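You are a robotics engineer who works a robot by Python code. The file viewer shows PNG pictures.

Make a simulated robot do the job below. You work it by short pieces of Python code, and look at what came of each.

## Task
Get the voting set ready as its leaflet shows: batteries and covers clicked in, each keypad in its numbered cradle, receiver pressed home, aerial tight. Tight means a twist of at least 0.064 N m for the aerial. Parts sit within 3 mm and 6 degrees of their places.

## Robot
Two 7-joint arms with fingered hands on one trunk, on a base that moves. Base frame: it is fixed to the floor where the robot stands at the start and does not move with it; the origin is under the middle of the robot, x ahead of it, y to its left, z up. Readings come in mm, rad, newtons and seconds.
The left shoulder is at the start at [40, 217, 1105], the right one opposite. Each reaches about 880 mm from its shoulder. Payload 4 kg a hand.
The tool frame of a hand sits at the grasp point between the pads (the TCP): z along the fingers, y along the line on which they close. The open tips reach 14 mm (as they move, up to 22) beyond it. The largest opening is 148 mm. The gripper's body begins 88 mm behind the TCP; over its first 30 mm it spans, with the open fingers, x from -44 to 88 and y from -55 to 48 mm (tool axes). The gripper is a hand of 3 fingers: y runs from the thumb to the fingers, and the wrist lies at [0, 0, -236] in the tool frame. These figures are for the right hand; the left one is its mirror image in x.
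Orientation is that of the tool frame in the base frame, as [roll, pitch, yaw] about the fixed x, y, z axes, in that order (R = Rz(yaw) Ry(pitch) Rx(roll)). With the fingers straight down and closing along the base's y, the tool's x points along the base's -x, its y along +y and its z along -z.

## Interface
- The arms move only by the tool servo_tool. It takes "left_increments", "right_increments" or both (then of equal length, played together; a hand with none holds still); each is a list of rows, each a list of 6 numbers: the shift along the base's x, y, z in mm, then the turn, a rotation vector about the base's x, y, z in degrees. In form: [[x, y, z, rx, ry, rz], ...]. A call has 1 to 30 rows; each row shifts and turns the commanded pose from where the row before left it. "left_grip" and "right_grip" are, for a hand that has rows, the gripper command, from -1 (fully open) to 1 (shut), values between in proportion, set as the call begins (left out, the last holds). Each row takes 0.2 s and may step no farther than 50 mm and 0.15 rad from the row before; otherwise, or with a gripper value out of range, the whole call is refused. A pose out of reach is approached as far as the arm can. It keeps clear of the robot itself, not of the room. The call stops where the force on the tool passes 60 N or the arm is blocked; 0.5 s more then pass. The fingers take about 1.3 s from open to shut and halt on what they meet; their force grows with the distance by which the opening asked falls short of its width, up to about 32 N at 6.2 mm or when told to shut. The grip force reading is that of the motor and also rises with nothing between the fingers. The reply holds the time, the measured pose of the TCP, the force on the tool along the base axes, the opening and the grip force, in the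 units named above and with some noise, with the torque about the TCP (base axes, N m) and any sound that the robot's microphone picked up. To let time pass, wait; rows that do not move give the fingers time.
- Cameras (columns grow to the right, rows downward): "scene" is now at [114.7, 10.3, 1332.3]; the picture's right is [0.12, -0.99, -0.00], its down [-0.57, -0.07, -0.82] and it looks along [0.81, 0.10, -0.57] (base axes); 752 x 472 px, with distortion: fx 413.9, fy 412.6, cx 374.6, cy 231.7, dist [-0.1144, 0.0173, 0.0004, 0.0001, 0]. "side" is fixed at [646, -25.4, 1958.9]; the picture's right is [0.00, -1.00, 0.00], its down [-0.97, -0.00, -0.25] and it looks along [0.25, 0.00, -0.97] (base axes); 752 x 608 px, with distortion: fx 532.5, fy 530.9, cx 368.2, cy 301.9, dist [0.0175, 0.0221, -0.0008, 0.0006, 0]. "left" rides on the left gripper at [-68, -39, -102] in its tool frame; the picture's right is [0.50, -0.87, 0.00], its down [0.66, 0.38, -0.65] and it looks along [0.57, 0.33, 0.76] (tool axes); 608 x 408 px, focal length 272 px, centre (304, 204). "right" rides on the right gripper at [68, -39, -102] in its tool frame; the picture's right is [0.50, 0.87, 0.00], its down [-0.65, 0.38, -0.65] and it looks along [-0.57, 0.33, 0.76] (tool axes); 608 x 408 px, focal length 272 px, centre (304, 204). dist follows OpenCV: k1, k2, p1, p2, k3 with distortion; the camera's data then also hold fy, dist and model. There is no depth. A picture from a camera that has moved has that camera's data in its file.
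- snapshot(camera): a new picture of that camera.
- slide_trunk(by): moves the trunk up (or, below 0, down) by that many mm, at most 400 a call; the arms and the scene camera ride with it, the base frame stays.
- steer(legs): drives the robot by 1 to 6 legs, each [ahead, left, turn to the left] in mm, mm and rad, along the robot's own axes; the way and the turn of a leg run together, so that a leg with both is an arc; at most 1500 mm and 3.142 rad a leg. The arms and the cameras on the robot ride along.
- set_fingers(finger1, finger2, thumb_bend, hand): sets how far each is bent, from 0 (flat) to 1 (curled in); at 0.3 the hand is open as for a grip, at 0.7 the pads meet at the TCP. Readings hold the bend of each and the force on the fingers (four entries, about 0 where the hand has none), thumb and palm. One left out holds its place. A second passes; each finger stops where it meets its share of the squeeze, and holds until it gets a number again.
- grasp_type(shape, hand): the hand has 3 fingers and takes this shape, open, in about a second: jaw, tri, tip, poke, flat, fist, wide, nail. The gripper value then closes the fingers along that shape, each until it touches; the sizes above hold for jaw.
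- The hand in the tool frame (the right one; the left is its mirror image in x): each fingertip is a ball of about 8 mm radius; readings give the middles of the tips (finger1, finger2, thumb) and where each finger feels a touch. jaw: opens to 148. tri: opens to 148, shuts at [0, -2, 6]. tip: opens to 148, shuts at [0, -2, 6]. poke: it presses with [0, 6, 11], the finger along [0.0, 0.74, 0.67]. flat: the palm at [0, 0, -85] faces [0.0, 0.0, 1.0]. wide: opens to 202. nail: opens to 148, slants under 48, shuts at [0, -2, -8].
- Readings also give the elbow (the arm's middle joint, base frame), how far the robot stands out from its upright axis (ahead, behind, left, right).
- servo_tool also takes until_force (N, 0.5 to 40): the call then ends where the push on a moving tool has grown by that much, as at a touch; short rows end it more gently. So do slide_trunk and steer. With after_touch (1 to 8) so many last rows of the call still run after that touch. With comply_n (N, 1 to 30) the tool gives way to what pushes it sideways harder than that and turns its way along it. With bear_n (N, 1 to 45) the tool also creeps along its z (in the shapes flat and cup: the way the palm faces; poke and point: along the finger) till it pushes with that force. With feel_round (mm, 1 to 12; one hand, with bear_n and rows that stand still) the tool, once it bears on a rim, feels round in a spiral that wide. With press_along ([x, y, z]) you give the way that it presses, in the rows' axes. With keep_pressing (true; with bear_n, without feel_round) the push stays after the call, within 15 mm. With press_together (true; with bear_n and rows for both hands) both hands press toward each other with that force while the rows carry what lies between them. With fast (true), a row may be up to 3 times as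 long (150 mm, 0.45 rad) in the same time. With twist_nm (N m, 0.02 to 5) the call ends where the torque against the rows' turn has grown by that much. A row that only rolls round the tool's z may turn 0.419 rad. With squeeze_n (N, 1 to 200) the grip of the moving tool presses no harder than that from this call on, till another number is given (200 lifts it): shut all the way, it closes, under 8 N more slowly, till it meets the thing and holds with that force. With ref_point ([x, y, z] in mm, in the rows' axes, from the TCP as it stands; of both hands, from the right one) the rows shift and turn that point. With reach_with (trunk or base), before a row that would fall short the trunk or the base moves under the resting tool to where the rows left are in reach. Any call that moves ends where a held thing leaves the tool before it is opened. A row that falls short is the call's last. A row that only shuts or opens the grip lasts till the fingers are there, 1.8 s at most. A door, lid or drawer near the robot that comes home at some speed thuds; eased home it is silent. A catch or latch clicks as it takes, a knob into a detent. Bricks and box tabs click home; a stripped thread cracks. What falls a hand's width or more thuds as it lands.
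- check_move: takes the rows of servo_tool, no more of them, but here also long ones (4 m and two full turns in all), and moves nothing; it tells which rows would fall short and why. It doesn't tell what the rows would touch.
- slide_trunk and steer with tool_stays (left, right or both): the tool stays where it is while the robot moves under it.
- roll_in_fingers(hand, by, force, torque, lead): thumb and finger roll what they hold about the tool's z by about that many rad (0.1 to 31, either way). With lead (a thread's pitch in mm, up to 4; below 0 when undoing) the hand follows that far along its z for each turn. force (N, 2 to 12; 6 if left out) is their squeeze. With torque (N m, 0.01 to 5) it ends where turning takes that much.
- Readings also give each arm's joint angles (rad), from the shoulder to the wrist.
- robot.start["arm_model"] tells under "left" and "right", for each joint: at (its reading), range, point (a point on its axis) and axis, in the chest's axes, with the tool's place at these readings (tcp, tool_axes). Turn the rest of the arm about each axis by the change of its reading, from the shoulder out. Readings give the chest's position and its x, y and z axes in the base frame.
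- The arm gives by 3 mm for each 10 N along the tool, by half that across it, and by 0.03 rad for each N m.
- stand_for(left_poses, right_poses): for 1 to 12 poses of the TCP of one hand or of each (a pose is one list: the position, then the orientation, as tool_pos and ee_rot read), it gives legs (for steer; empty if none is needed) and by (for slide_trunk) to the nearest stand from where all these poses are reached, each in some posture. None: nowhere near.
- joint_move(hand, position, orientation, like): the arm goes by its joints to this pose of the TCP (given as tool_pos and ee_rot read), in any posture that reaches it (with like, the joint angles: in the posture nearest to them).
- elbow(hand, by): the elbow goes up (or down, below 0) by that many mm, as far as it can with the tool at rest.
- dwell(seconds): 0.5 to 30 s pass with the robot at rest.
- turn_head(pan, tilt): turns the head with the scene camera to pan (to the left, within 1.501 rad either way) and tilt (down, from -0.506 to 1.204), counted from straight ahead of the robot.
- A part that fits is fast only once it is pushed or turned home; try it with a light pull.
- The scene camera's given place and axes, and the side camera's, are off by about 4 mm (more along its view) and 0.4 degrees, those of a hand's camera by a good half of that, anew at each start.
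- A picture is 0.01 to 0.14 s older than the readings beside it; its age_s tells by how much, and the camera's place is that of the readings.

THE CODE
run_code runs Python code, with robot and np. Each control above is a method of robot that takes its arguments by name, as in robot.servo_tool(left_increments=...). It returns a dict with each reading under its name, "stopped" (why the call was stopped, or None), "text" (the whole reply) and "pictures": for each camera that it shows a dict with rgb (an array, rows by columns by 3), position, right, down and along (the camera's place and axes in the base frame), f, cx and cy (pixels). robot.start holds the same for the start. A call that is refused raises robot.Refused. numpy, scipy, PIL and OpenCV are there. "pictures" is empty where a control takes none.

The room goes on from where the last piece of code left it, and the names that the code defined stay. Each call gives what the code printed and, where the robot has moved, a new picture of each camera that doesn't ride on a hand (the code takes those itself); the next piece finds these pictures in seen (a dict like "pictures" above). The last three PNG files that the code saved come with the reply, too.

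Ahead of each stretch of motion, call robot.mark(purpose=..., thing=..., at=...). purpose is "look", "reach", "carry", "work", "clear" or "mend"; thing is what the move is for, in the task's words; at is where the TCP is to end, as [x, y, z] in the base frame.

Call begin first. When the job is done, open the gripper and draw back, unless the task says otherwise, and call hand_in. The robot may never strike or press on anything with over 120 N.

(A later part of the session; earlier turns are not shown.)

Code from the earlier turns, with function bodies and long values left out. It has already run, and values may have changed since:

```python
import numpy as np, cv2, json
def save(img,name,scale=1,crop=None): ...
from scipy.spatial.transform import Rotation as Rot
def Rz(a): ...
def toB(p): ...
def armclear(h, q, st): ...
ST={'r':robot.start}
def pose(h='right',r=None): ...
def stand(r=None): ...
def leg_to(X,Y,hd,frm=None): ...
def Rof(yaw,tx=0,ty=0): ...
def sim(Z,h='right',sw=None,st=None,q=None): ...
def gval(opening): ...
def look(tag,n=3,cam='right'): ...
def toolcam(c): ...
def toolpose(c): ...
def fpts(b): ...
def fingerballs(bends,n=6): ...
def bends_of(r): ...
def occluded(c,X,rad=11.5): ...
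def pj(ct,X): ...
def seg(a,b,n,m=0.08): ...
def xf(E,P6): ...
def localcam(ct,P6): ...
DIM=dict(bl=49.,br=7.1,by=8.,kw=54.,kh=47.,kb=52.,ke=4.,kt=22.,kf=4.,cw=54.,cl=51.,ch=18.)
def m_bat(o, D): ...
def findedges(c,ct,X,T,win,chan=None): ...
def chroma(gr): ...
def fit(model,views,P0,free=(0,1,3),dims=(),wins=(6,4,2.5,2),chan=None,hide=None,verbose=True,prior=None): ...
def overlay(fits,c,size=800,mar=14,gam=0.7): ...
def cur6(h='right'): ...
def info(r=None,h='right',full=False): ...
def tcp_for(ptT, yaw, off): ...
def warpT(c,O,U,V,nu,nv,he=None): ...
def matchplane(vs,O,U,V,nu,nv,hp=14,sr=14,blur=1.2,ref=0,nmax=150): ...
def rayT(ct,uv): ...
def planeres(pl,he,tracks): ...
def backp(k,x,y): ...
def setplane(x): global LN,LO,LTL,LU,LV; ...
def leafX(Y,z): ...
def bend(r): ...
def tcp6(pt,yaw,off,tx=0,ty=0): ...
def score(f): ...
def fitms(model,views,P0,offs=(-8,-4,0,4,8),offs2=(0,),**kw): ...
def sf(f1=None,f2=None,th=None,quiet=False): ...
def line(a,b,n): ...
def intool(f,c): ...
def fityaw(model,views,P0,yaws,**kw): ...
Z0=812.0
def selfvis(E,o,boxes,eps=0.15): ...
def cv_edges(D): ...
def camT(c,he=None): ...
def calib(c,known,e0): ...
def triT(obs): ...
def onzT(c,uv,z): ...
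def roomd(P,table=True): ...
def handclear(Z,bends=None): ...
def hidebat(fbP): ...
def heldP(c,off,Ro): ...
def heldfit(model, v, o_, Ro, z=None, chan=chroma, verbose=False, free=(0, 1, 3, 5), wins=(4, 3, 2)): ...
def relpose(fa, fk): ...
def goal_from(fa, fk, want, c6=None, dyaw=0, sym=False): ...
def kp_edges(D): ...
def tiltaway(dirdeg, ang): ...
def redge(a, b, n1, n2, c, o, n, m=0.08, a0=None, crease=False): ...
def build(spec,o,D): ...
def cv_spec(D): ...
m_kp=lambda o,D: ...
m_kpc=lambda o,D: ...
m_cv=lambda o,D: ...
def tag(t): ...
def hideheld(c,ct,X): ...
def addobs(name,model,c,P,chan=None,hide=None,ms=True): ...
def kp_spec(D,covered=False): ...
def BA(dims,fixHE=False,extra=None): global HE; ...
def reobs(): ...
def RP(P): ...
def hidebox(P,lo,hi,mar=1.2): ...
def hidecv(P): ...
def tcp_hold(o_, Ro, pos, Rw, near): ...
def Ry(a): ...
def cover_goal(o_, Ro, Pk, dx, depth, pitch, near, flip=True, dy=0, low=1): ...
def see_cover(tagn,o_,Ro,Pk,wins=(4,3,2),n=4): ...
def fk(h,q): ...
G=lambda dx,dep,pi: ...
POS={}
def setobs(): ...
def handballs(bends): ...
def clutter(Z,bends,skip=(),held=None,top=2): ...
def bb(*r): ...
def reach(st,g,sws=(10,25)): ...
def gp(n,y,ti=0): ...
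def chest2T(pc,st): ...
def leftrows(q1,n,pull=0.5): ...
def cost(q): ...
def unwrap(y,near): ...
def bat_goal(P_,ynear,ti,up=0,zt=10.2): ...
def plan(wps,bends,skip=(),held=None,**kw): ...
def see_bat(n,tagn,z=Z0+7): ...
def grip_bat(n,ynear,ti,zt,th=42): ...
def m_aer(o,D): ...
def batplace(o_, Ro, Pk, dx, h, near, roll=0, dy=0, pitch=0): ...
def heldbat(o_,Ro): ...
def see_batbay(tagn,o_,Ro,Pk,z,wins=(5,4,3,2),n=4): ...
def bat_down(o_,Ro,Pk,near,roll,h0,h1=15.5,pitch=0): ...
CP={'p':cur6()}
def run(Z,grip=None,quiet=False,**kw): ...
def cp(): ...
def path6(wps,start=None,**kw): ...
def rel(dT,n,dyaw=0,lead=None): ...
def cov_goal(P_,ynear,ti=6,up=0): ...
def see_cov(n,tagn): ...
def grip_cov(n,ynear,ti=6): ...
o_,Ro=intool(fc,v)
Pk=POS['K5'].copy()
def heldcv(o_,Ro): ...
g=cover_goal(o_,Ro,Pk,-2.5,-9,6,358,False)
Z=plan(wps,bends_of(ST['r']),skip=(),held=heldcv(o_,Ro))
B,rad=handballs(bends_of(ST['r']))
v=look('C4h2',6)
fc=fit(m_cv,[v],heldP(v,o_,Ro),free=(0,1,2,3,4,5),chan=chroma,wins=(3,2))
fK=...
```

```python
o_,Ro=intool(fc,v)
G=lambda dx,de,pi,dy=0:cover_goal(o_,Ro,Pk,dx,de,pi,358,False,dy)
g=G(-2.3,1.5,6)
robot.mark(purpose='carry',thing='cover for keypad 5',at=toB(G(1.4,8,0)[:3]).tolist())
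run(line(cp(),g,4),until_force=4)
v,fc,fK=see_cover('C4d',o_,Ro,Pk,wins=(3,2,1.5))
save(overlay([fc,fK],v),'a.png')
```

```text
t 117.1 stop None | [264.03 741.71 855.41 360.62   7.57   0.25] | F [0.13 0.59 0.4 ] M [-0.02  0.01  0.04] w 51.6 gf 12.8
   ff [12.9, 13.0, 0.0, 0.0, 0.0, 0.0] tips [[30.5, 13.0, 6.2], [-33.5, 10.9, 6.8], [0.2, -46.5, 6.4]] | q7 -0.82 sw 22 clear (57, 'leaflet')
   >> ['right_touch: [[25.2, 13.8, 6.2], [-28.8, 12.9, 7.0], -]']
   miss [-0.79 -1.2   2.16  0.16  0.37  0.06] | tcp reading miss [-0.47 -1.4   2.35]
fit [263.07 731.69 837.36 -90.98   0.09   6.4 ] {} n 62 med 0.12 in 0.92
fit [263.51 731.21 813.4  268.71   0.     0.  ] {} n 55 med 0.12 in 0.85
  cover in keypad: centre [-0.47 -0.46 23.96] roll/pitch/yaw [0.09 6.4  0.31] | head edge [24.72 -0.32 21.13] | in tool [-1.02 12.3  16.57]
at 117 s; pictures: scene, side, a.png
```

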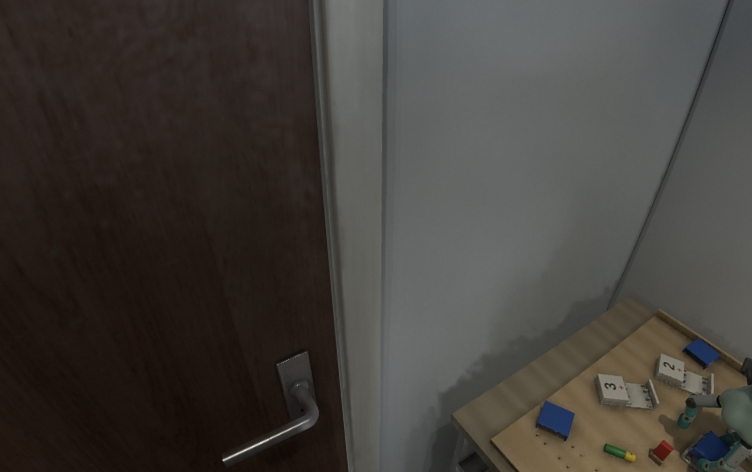

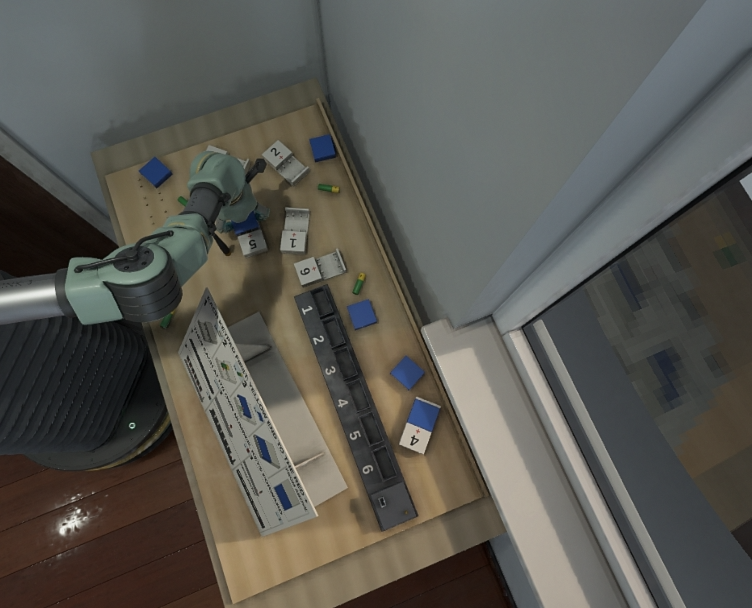

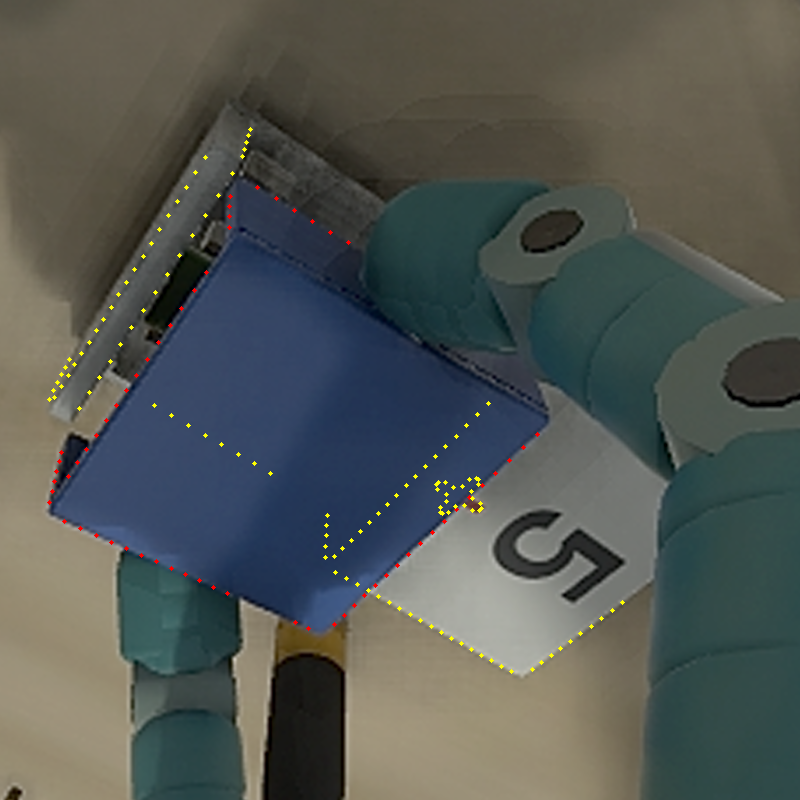

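```python
def cover_state(fc,fk,low=1):
    Rk=RP(fk['P']);Rc=Rk.T@RP(fc['P']);d=Rk.T@(fc['P'][:3]-fk['P'][:3])
    if Rc[0,0]<0:Rc=Rc@Rz(np.pi)
    e=Rot.from_matrix(Rc).as_euler('xyz',degrees=True);ed=d+Rc@[low*DIM['cl']/2,0,0]
    return low*ed[0]-DIM['kb']/2,DIM['kt']-ed[2],low*e[1],ed[1],e[0],e[2]
def cover_in(o_,Ro,Pk,near,flip,fc,fK,low=1):
    s=cover_state(fc,fK,low);print('state',np.round(s,2))
    G=lambda dx,de,pi,dy=0:cover_goal(o_,Ro,Pk,dx,de,pi,near,flip,dy,low)
    Z=[G(*s[:4])]+[G(*a) for a in[(min(s[0]+0.2,-0.3),2.6,6),(0.3,3,6),(1,3,5.5),(1.3,3,3.5),(1.6,3.2,1.5),(1.6,4.5,0),(1.4,6.5,0),(1.4,8,0)]]
    return run(np.array(Z),until_force=4)
cover_in(o_,Ro,Pk,358,False,fc,fK)
v,fc,fK=see_cover('C4i',o_,Ro,Pk,wins=(3,2,1.5))
save(overlay([fc,fK],v),'a.png')
```

```text
state [-1.08  0.87  6.4  -0.32  0.09  0.31]
t 119.3 stop None | [265.49 743.31 842.03 360.62   0.76   0.3 ] | F [ 0.13  0.06 -0.8 ] M [-0.    0.02  0.02] w 51.6 gf 13.3
   ff [13.0, 13.1, 0.0, 0.0, 0.1, 0.0] tips [[30.5, 13.0, 6.2], [-33.5, 10.9, 6.8], [0.2, -46.5, 6.4]] | q7 -0.81 sw 24 clear (68, 'leaflet')
   >> ['right_touch: [[24.8, 13.0, 5.9], [-29.3, 11.4, 7.1], -]']
   miss [ 0.7   2.12 -0.91  0.17 -0.44 -0.02] | tcp reading miss [ 0.34  2.81 -0.54]
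fit [264.22 731.04 825.08 -91.4   -0.22  -0.41] {} n 61 med 0.08 in 0.89
fit [263.92 730.59 812.7  268.83   0.     0.  ] {} n 71 med 0.14 in 0.92
  cover in keypad: centre [-0.46  0.29 12.38] roll/pitch/yaw [-0.22 -0.41 -0.22] | head edge [24.89  0.19 12.56] | in tool [-1.32 12.48 16.8 ]
at 119 s; pictures: scene, side, a.png
```

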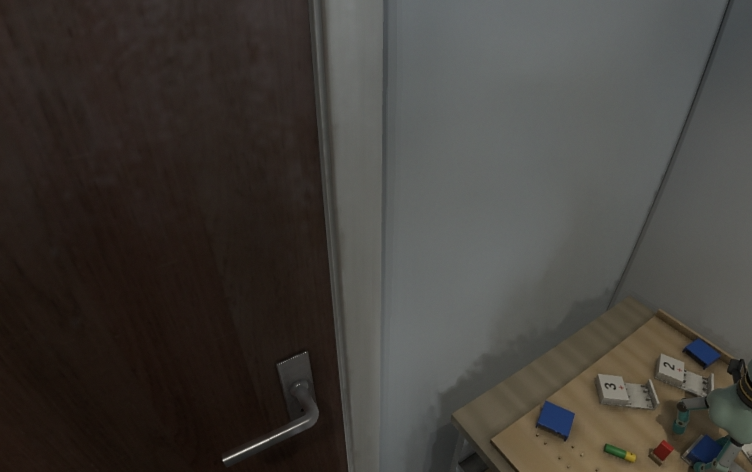

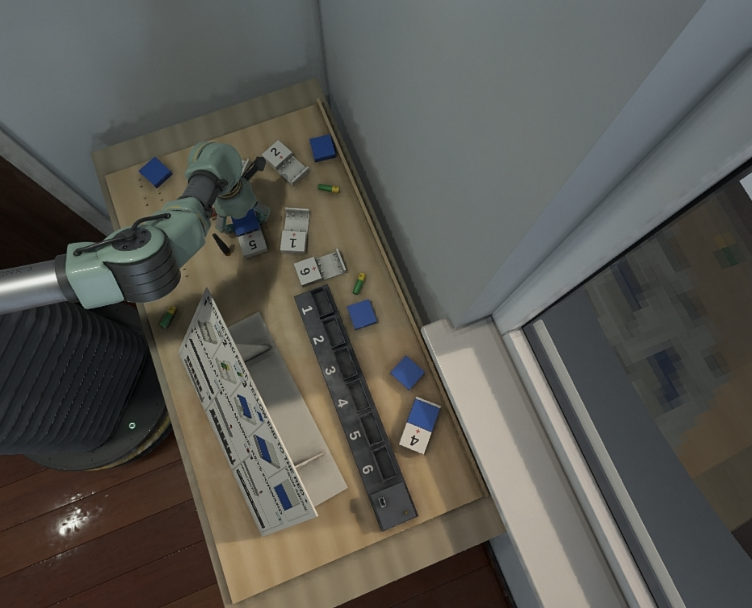

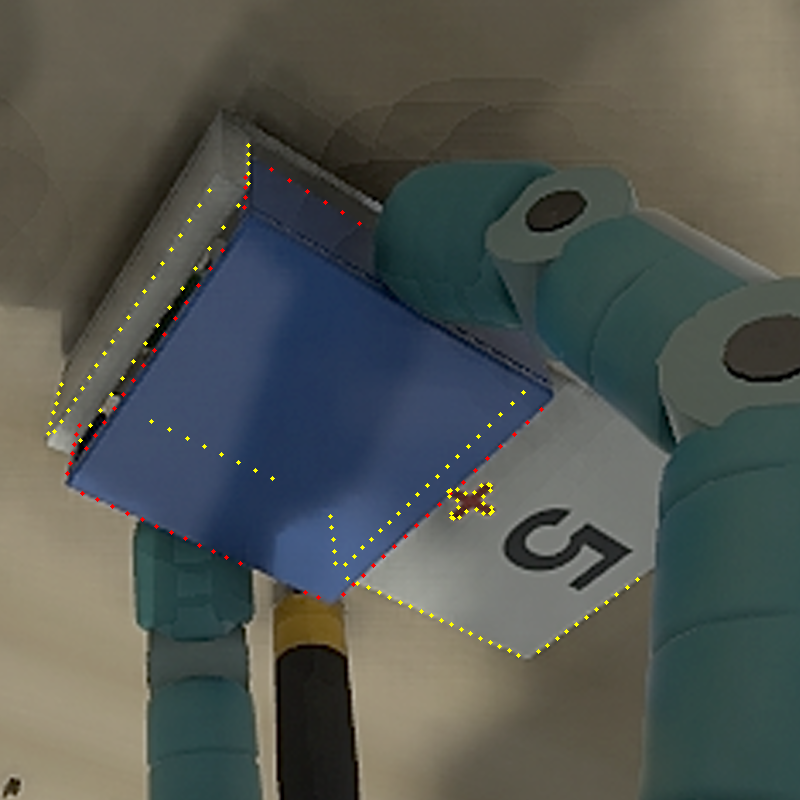

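```python
o_,Ro=intool(fc,v)
CP['p']=cur6()
robot.mark(purpose='work',thing='cover of keypad 5',at=toB(cp()[:3]-[0,0,8]).tolist())
run(rel([0,0,-15],10),until_force=18)
v,fc,fK=see_cover('C4p',o_,Ro,Pk,wins=(3,2,1.5))
save(overlay([fc,fK],v),'a.png')
```

```text
t 121.6 stop None | [264.81 743.1  833.2  360.61   0.67   0.3 ] | F [ 1.62 -1.07 10.3 ] M [-0.12  0.08  0.04] w 51.6 gf 14.5
   ff [14.9, 14.3, 0.1, 0.0, 0.0, 0.0] tips [[30.3, 14.0, 5.5], [-33.7, 11.0, 6.3], [0.2, -46.5, 6.4]] | q7 -0.81 sw 24 clear (63, 'leaflet')
   >> ['right_touch: [[25.1, 13.7, 5.8], [-29.5, 11.2, 5.7], -]', 'heard: snap']
   miss [-0.68 -0.21  6.16 -0.01 -0.09  0.  ] | tcp reading miss [ 0.24 -1.05  6.07]
fit [263.68 731.03 818.12 -91.8   -0.82   0.36] {} n 58 med 0.12 in 0.93
fit [263.41 730.84 813.43 269.     0.     0.  ] {} n 77 med 0.12 in 0.97
  cover in keypad: centre [-0.19  0.27  4.69] roll/pitch/yaw [-0.82  0.36 -0.8 ] | head edge [25.16 -0.09  4.53] | in tool [-1.18 12.24 14.94]
at 122 s; pictures: scene, side, a.png
```

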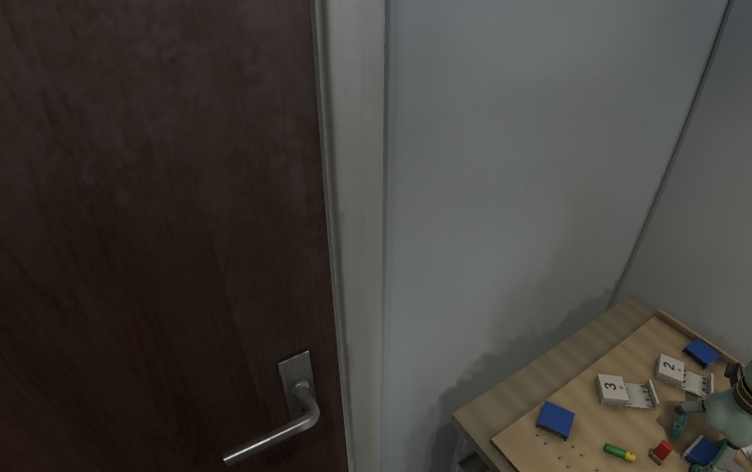

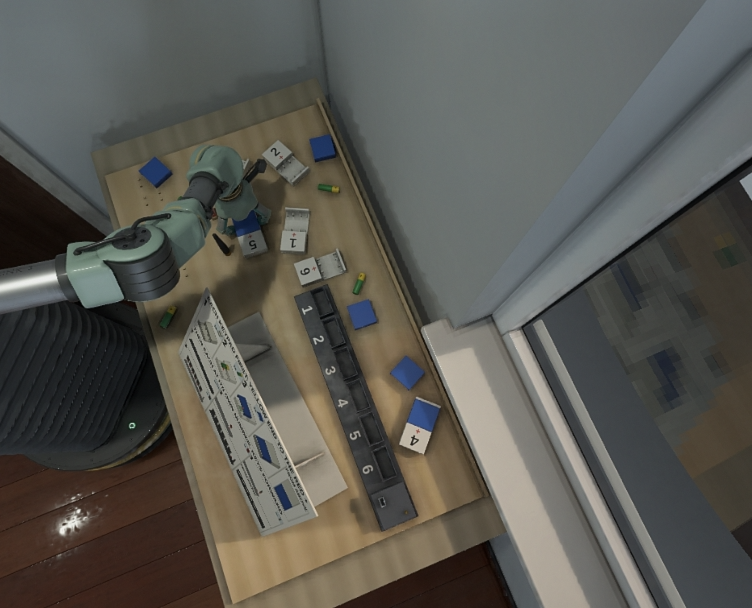

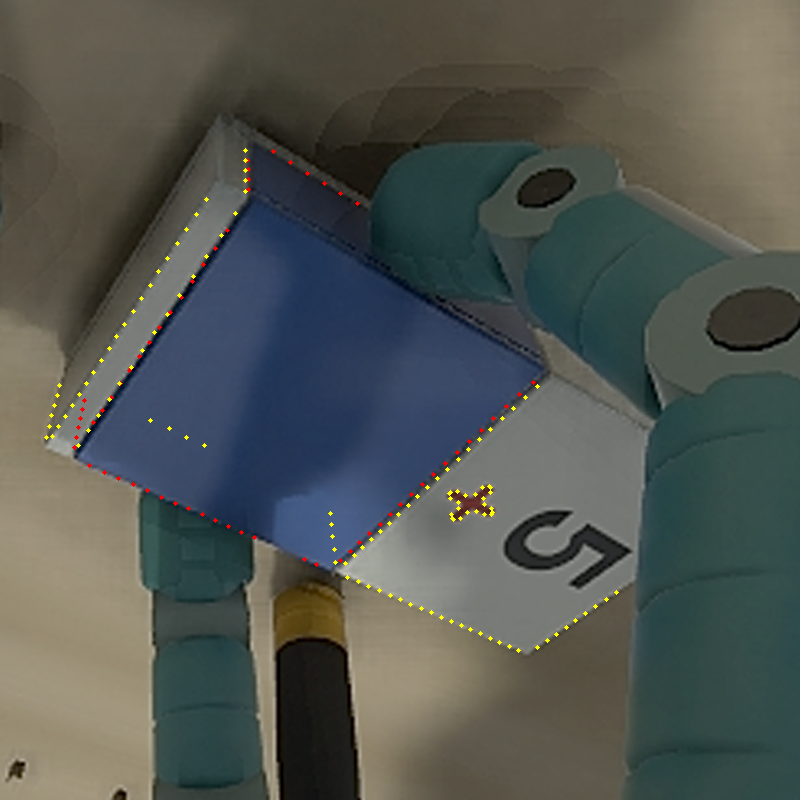

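```python
o_,Ro=intool(fc,v);Pk=fK['P'].copy()
z0=cur6()[2]
robot.mark(purpose='work',thing='cover of keypad 5 (light pull)',at=toB(cur6()[:3]+[0,0,8]).tolist())
run(rel([0,0,11],3))
v=look('C4u',4);fc=fit(m_cv,[v],heldP(v,o_,Ro),free=(0,1,2,3,4,5),chan=chroma,wins=(4,3,2))
P_=fc['P'].copy();P_[:3]-=RP(P_)@[0,0,4.8]
fK=fit(m_kpc,[v],P_,free=(0,1,2,3,4,5),wins=(3,2,1.5))
Rk=RP(fK['P']);print('cover in keypad',Rk.T@(fc['P'][:3]-fK['P'][:3]))
save(overlay([fc,fK],v),'a.png')
```

```text
t 122.5 stop None | [265.81 743.65 836.47 360.6    0.83   0.28] | F [ 1.25 -0.38 -1.6 ] M [ 0.04  0.01 -0.04] w 51.7 gf 13.5
   ff [13.2, 13.3, 0.0, 0.1, 0.1, 0.0] tips [[30.3, 14.0, 5.5], [-33.7, 11.0, 6.3], [0.2, -46.5, 6.4]] | q7 -0.81 sw 24 clear (64, 'leaflet')
   >> ['right_touch: [[25.1, 13.2, 6.0], [-29.3, 10.9, 6.3], -]']
   miss [ 0.34  0.41 -1.87 -0.01  0.08 -0.02] | tcp reading miss [ 0.37 -1.25 -0.74]
fit [264.54 731.77 820.26 -91.9   -0.75   2.16] {} n 59 med 0.13 in 0.97
fit [264.47 732.07 815.38 -91.54   0.74   2.59] {} n 98 med 0.13 in 0.98
cover in keypad [0.08 0.14 4.89]
at 123 s; pictures: scene, side, a.png
```

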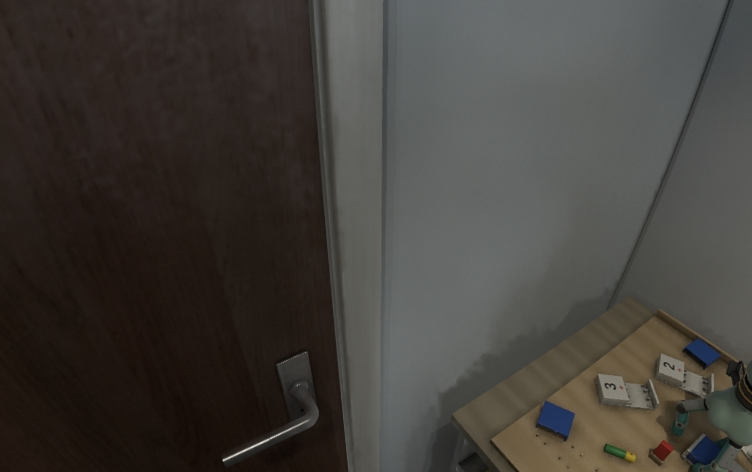

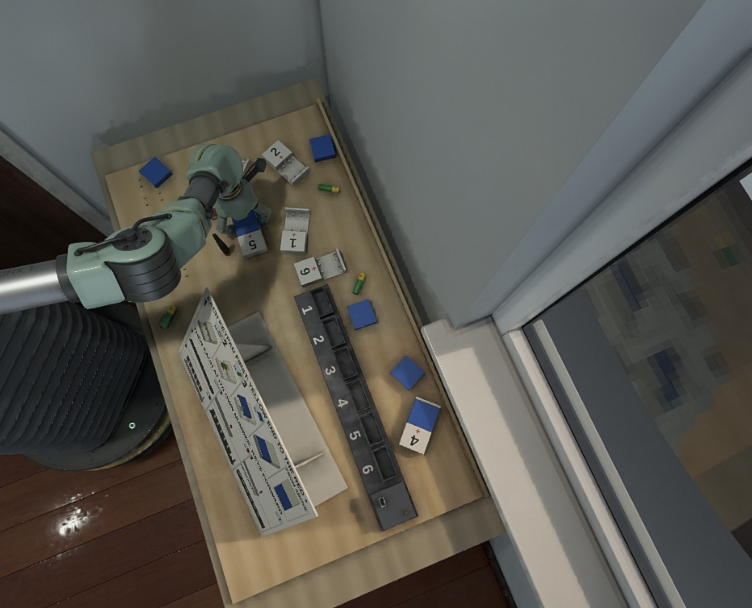

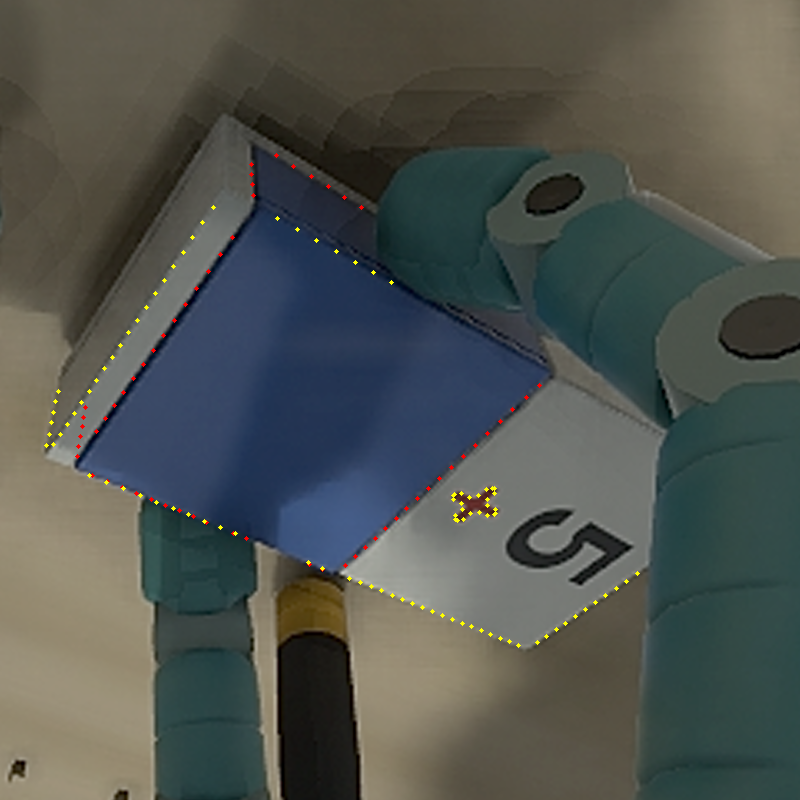

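```python
robot.mark(purpose='clear',thing='keypad 5',at=toB(cur6()[:3]+[0,0,130]).tolist())
run(rel([0,0,-3.6],2),quiet=True)
sf(43,43)
v=look('K5done',4);P_=fK['P'].copy();P_[2]=Z0;P_[4:]=0
fK=fit(m_kpc,[v],P_,free=(0,1,2,3),wins=(3,2,1.5));POS['K5']=fK['P'].copy();POS['K5'][2]=Z0;setobs()
c6=cp();g=bat_goal(POS['B2'],316,2,26,9.8);print(g)
wps=[c6+[0,0,45,0,0,0],[c6[0]-4,c6[1],955,c6[3],0,0],[190,690,968,345,0,0],[90,615,945,325,0,0],g+[0,0,25,0,0,0],g]
Z=plan(wps,bb(43,43,46),skip=('K5',));print(len(Z));print(clutter(Z[3:],bb(30,30,30),('B2',),None,4))
```

```text
t 124.3 stop None | [265.83 741.75 835.01 360.69   0.77   0.29] | F [-0.37  0.15  0.8 ] M [-0.02  0.01 -0.02] w 62.8 gf 0.1
   ff [0.0, 0.0, 0.0, 0.0, 0.0, 0.0] tips [[37.5, 22.9, 5.8], [-39.0, 20.8, 6.0], [0.2, -46.5, 6.4]] | q7 -0.81 sw 24 clear (62, 'leaflet')
   >> ['right_mean force: [-0.05, 0.18, -0.35]']
fit [263.54 732.25 812.14 -91.65   0.     0.  ] {} n 91 med 0.14 in 0.87
[ 42.41 595.21 855.07 315.59   1.43  -1.4 ]
  sim sw=None: rows 14 maxerr 0.0 minclear 30 leaflet @row 12; end q [ 1.49  1.58 -2.27  2.32 -2.52  1.19  0.7 ] sw 31 q7 range -0.83..0.70
  clutter [('aerial', 11.0, 2, 23), ('leaflet', 25.9, 13, 8), ('B2', 28.1, 13, 53)]
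  check: every row is in reach
15
[('aerial', 12.8, 0, 23), ('leaflet', 29.0, 11, 5), ('receiver', 41.4, 0, 35), ('K5', 41.8, 0, 17)]
at 124 s; pictures: scene, side
```

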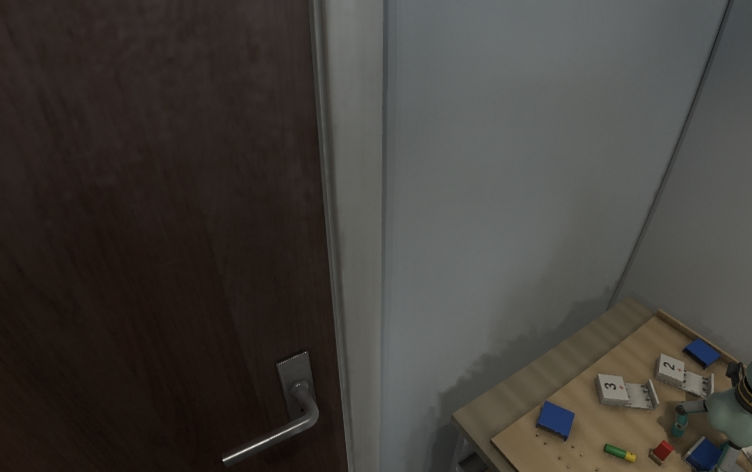

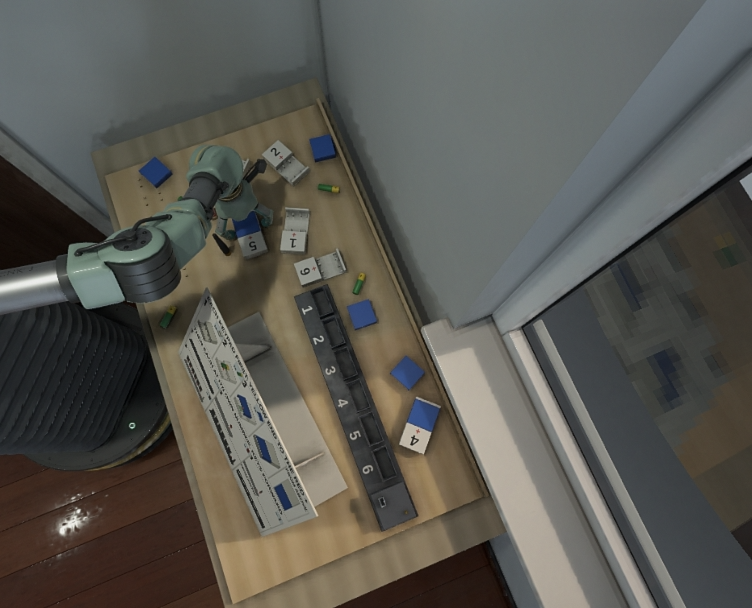

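```python
print(Z[:6])
run(Z[:5],quiet=True)
robot.mark(purpose='reach',thing='battery for keypad 2',at=toB(bat_goal(POS['B2'],316,2,0,9.8)[:3]).tolist())
run(Z[4:],grip=gval(44),squeeze_n=14)
v,f=see_bat('B2','B2a')
save(overlay(f,v,600),'a.png');save(v['rgb'],'b.png',1.5)
```

```text
[[265.62 742.67 834.35 360.64   0.79   0.29]
 [265.61 742.67 837.43 360.64   0.79   0.29]
 [265.49 742.67 855.53 360.64   0.76   0.28]
 [264.51 742.57 891.57 360.61   0.59   0.22]
 [259.94 740.43 929.54 359.98   0.27   0.1 ]
 [242.94 728.75 953.87 356.51   0.05   0.02]]
t 128.3 stop None | [ 41.96 595.12 854.05 315.61   1.51  -1.22] | F [0.48 0.13 0.1 ] M [ 0.01 -0.    0.  ] w 43.2 gf 0.0
   ff [0.0, 0.0, 0.1, 0.0, 0.0, 0.0] tips [[26.0, 14.4, 5.6], [-26.5, 15.2, 6.1], [0.0, -30.3, 5.6]] | q7 0.69 sw 31 clear (26, 'leaflet')
   miss [-0.45 -0.08 -1.02  0.02  0.08  0.18] | tcp reading miss [-0.55 -0.25 -0.27]
fit [ 36.4  589.55 819.    45.59   0.     0.  ] {} n 65 med 0.26 in 0.91
   free z [ 37.42 589.26 820.87  45.62] in tool [ 0.03  9.06 34.76]
at 128 s; pictures: scene, side, a.png, b.png
```

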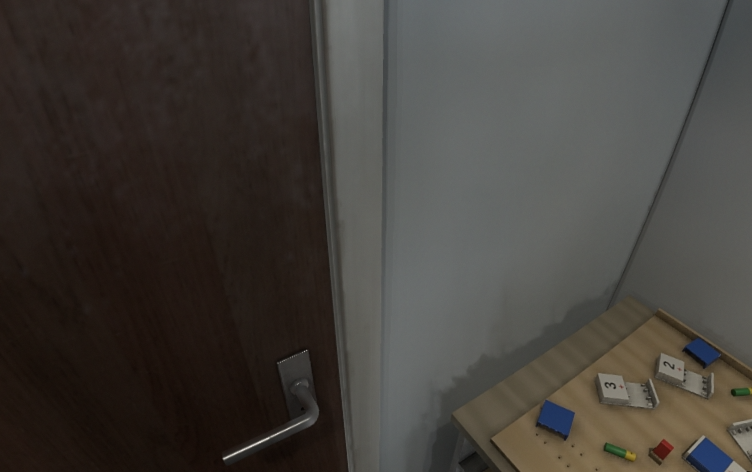

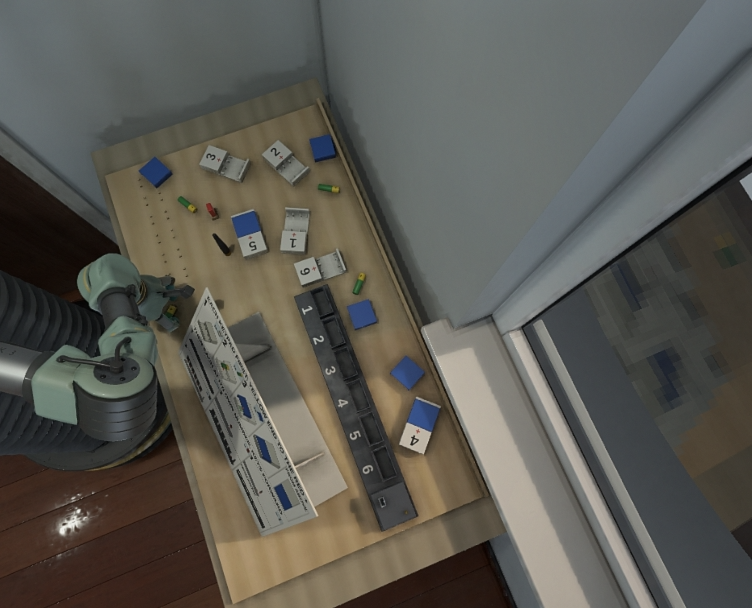

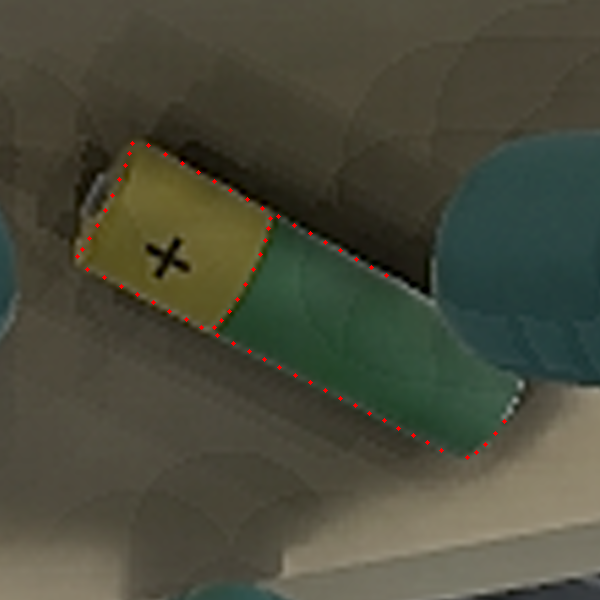

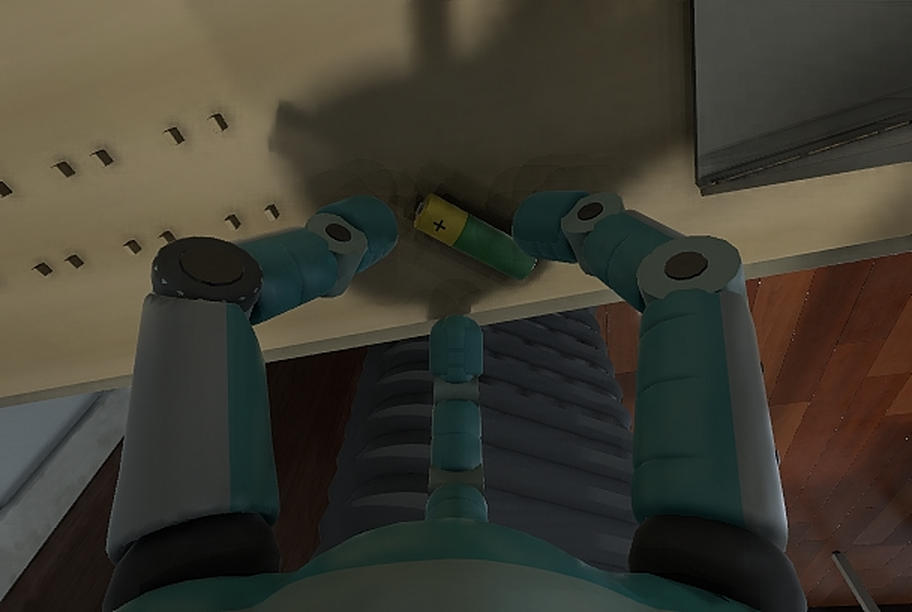

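```python
for uv in[(218,122),(174,135),(271,211),(233,221)]:print(onzT(v,np.array(uv)/1.5,Z0+3))
g=bat_goal(POS['B2'],316,2,0,9.8);R=Rof(*g[3:])
for r_ in(30,50,65,82):print(r_,g[:3]+R@[0,-r_,6])
```

```text
[ 98.61 665.62 815.  ]
[ 98.59 683.49 815.  ]
[ 64.41 665.55 815.  ]
[ 64.08 682.99 815.  ]
30 [ 62.88 616.58 824.12]
50 [ 76.87 630.86 824.82]
65 [ 87.36 641.57 825.35]
82 [ 99.24 653.71 825.94]
at 128 s; pictures: none, as the robot has not moved
```

```python
v,fb=grip_bat('B2',316,2,9.8,th=85)
save(overlay(fb,v,600),'a.png');save(v['rgb'],'b.png',1.5)
```

```text
t 129.5 stop None | [ 40.09 592.33 828.53 315.61   1.54  -1.17] | F [0.37 0.39 0.3 ] M [ 0.03 -0.01 -0.02] w 43.2 gf 0.1
   ff [0.1, 0.0, 0.0, 0.1, 0.0, 0.1] tips [[26.0, 14.4, 5.6], [-26.5, 15.2, 6.1], [0.0, -30.3, 5.6]] | q7 0.79 sw 37 clear (25, 'leaflet')
   miss [-1.66 -2.69 -0.54  0.02  0.11  0.23] | tcp reading miss [-0.14 -2.33 -0.67]
fit [ 36.25 588.46 819.    45.68   0.     0.  ] {} n 78 med 0.23 in 0.90
   free z [ 36.78 588.35 819.78  45.62] in tool [0.   5.77 9.35]
t 130.8 stop None | [ 40.27 592.55 828.45 315.62   1.54  -1.15] | F [-0.15  0.17  0.7 ] M [-0.02 -0.01  0.02] w 55.2 gf 5.7
   ff [5.2, 5.1, 0.0, 0.1, 0.0, 0.0] tips [[12.1, 4.4, 1.3], [-12.0, 3.5, 1.7], [-0.7, -65.6, 8.0]] | q7 0.79 sw 37 clear (25, 'leaflet')
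   >> ['right_mean force: [-0.17, 0.16, 0.47]', 'right_touch: [[7.0, 5.0, 7.1], [-6.7, 5.5, 7.9], -]']
fit [ 39.7  590.88 820.86  46.39   0.01  -1.74] {} n 55 med 0.15 in 1.00
   held [0.79 1.85 7.53] [[-0.01 -1.   -0.  ]
 [-1.    0.01 -0.  ]
 [ 0.    0.   -1.  ]]
at 131 s; pictures: scene, side, a.png, b.png
```

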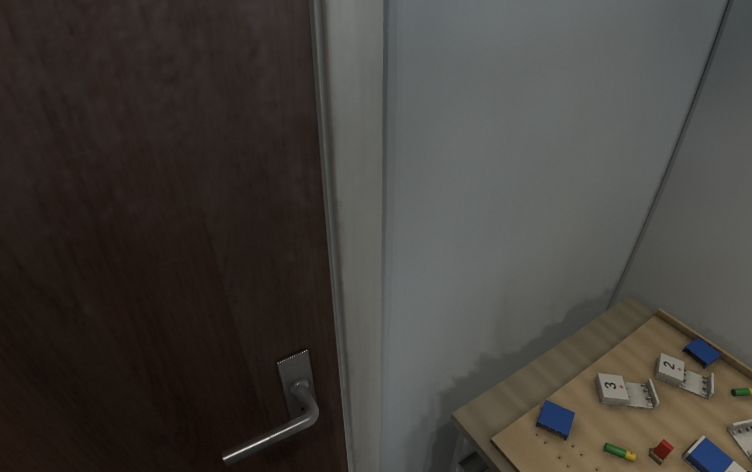

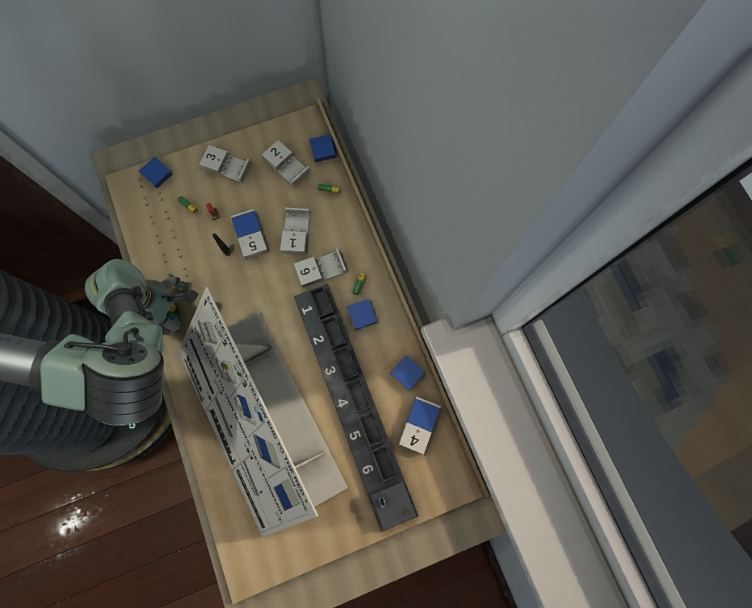

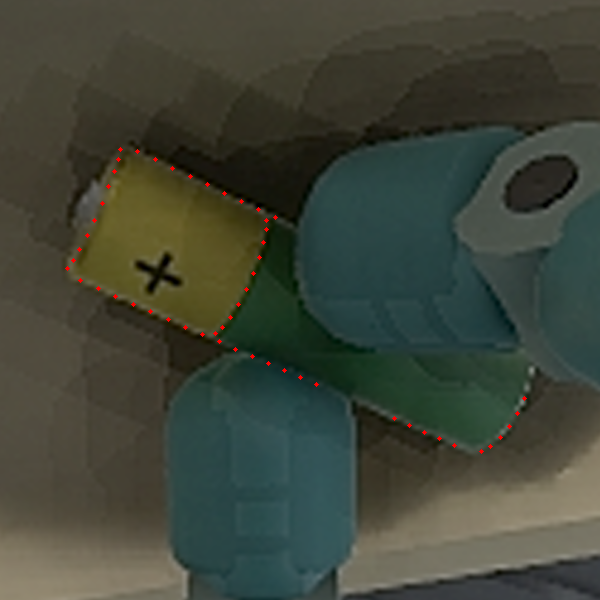

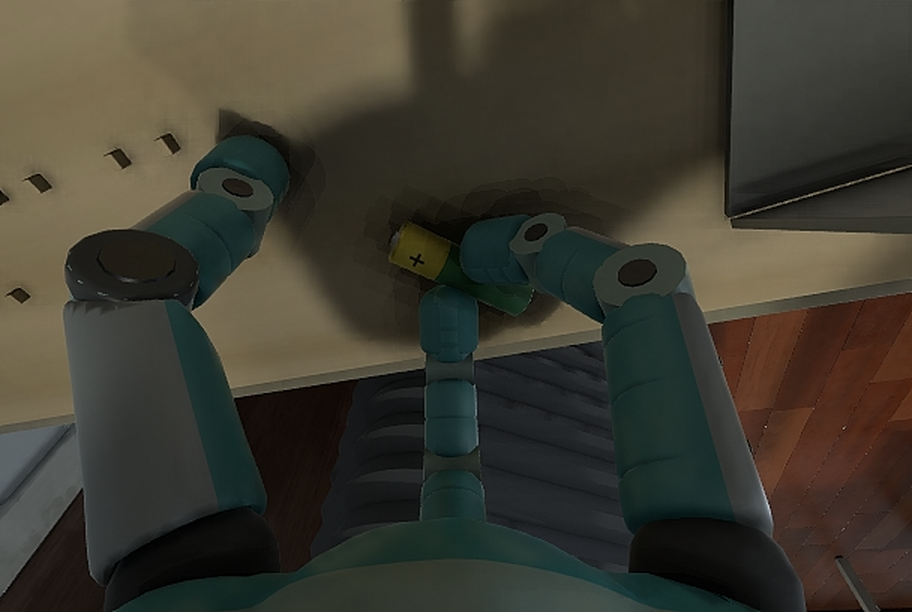

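```python
o_,Ro=intool(fb,v);POS.pop('B2');setobs()
r=robot.snapshot(camera='right');print([k for k in r if k!='pictures'][:8],r.get('right_fingertips'))
def drivesim(leg,qr,ql=None,st=None,n=12):
    st=st or stand();ql=np.array(ST['r']['left_joint angles']) if ql is None else ql;out=[]
    for s in np.linspace(0,1,n):
        th=leg[2]*s;V=np.eye(2) if abs(th)<1e-4 else np.array([[np.sin(th),-(1-np.cos(th))],[1-np.cos(th),np.sin(th)]])/th
        d=(Rz(np.radians(st[2]))@np.r_[V@(np.array(leg[:2])*s),0])[:2];s_=(st[0]+d[0],st[1]+d[1],st[2]+np.degrees(th),st[3])
        p,R,_,_=fk('right',qr);tp=Rz(np.radians(s_[2]))@(p+[5,0,0])+[s_[0],s_[1],s_[3]]
        out.append((s_,armclear('right',qr,s_)[:2],armclear('left',ql,s_)[:2],tp))
    for o in out[::max(1,n//6)]+[out[-1]]:print('  ',np.round(o[0]),o[1],o[2],np.round(o[3]))
    return out[-1][0]
c6=cp();wps=[c6+[0,0,40,0,0,0],[45,650,985,330,0,0]]
Z=path6(wps);q=sim(Z);print(clutter(Z[1:],bb(14,14,85),(),heldbat(o_,Ro),3))
leg=leg_to(-312,670,85);print(leg);stF2=drivesim(leg,q)
for n,g_ in [('B2>K2',batplace(o_,Ro,POS['K2'],0,12,385)),('C6',cov_goal(POS['C6'],443)),('B5',bat_goal(POS['B5'],418,2)),('K1',gp('K1',335)),('B4',bat_goal(POS['B4'],390,2)),('K3',gp('K3',228)),('C5',cov_goal(POS['C5'],296))]:
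    for st in[(-312,670,85,1268),(-312,670,85,1230)]:print(n,st[3],np.round(g_),reach(st,g_))
```

```text
['stopped', 'text', 'taken'] None
  sim sw=None: rows 7 maxerr 0.0 minclear 29 leaflet @row 0; end q [ 1.76  1.55 -1.97  2.43 -2.25  1.72  0.22] sw 7 q7 range 0.22..0.79
[('leaflet', 29.7, 0, 5), ('aerial', 88.7, 2, 53), ('strut', 101.3, 0, 5)]
[36.323867873324886, -109.61186191667281, 0.5851254968559887]
   [-426.  677.   51. 1266.] (114, 'leaflet') (79, 'farwall') [ 45. 650. 985.]
   [-406.  671.   58. 1266.] (135, 'leaflet') (111, 'farwall') [ 65. 694. 985.]
   [-385.  667.   64. 1266.] (124, 'leaflet') (144, 'farwall') [ 81. 740. 985.]
   [-364.  665.   70. 1266.] (126, 'leaflet') (177, 'farwall') [ 91. 787. 985.]
   [-343.  665.   76. 1266.] (141, 'leaflet') (210, 'farwall') [ 97. 835. 985.]
   [-322.  668.   82. 1266.] (112, 'farwall') (243, 'farwall') [ 97. 883. 985.]
   [-312.  670.   85. 1266.] (84, 'farwall') (259, 'farwall') [ 95. 908. 985.]
B2>K2 1268 [406. 829. 832. 384.   0.   0.] (556, ['sw10 X clr 76 back q7 -1.3 q2 1.9 q5 -2.1 yaw 384', 'sw25 X clr 80 back q7 -1.3 q2 1.7 q5 -1.8 yaw 384'])
B2>K2 1230 [406. 829. 832. 384.   0.   0.] (544, ['sw10 ok clr 74 leaf q7 -1.3 q2 1.8 q5 -2.1 yaw 384', 'sw25 ok clr 80 tabl q7 -1.3 q2 1.7 q5 -1.8 yaw 384'])
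C6 1268 [475. 857. 831. 444.   1.   6.] (648, ['sw10 X clr 10 back q7 -3.0 q2 1.2 q5 -0.4 yaw 444', 'sw25 X clr 11 back q7 -3.0 q2 1.2 q5 -0.2 yaw 444'])
C6 1230 [475. 857. 831. 444.   1.   6.] (637, ['sw10 X clr 9 back q7 -2.9 q2 1.7 q5 -1.9 yaw 444', 'sw25 X clr 19 back q7 -2.8 q2 1.6 q5 -1.6 yaw 444'])
B5 1268 [464. 757. 829. 419.   1.   2.] (603, ['sw10 X clr 42 back q7 -2.3 q2 1.9 q5 -2.0 yaw 419', 'sw25 X clr 39 back q7 -2.3 q2 1.8 q5 -1.7 yaw 419'])
B5 1230 [464. 757. 829. 419.   1.   2.] (592, ['sw10 ok clr 53 back q7 -2.3 q2 1.9 q5 -2.0 yaw 419', 'sw25 ok clr 53 back q7 -2.3 q2 1.8 q5 -1.7 yaw 419'])
K1 1268 [376. 706. 829. 335.  -0.  -0.] (512, ['sw10 ok clr 36 leaf q7 -0.5 q2 2.1 q5 -2.2 yaw 335', 'sw25 ok clr 77 tabl q7 -0.4 q2 2.0 q5 -2.0 yaw 335'])
K1 1230 [376. 706. 829. 335.  -0.  -0.] (498, ['sw10 ok clr 26 leaf q7 -0.5 q2 2.1 q5 -2.2 yaw 335', 'sw25 ok clr 69 leaf q7 -0.4 q2 2.0 q5 -1.9 yaw 335'])
B4 1268 [148. 837. 829. 391.   2.   1.] (348, ['sw10 ok clr 45 leaf q7 -0.6 q2 1.2 q5 -2.6 yaw 391', 'sw25 X clr 79 farw q7 -0.3 q2 1.8 q5 -2.5 yaw 391'])
B4 1230 [148. 837. 829. 391.   2.   1.] (327, ['sw10 X clr 41 leaf q7 -0.5 q2 1.9 q5 -2.5 yaw 391', 'sw25 ok clr 77 tabl q7 -0.3 q2 1.8 q5 -2.4 yaw 391'])
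K3 1268 [289. 875. 829. 228.   0.  -0.] (471, ['sw10 ok clr 77 tabl q7 1.9 q2 1.3 q5 -2.3 yaw 228', 'sw25 X clr 74 farw q7 2.0 q2 1.7 q5 -2.1 yaw 228'])
K3 1230 [289. 875. 829. 228.   0.  -0.] (455, ['sw10 X clr 76 leaf q7 1.9 q2 1.8 q5 -2.2 yaw 228', 'sw25 ok clr 77 tabl q7 2.0 q2 1.7 q5 -2.0 yaw 228'])
C5 1268 [123. 943. 831. 296.   3.  -5.] (370, ['sw10 ok clr 72 farw q7 1.4 q2 1.3 q5 -2.7 yaw 296', 'sw25 ok clr 72 farw q7 1.7 q2 1.3 q5 -2.5 yaw 296'])
C5 1230 [123. 943. 831. 296.   3.  -5.] (351, ['sw10 ok clr 72 farw q7 1.4 q2 1.4 q5 -2.6 yaw 296', 'sw25 ok clr 72 farw q7 1.7 q2 1.4 q5 -2.5 yaw 296'])
at 131 s; pictures: none, as the robot has not moved
```

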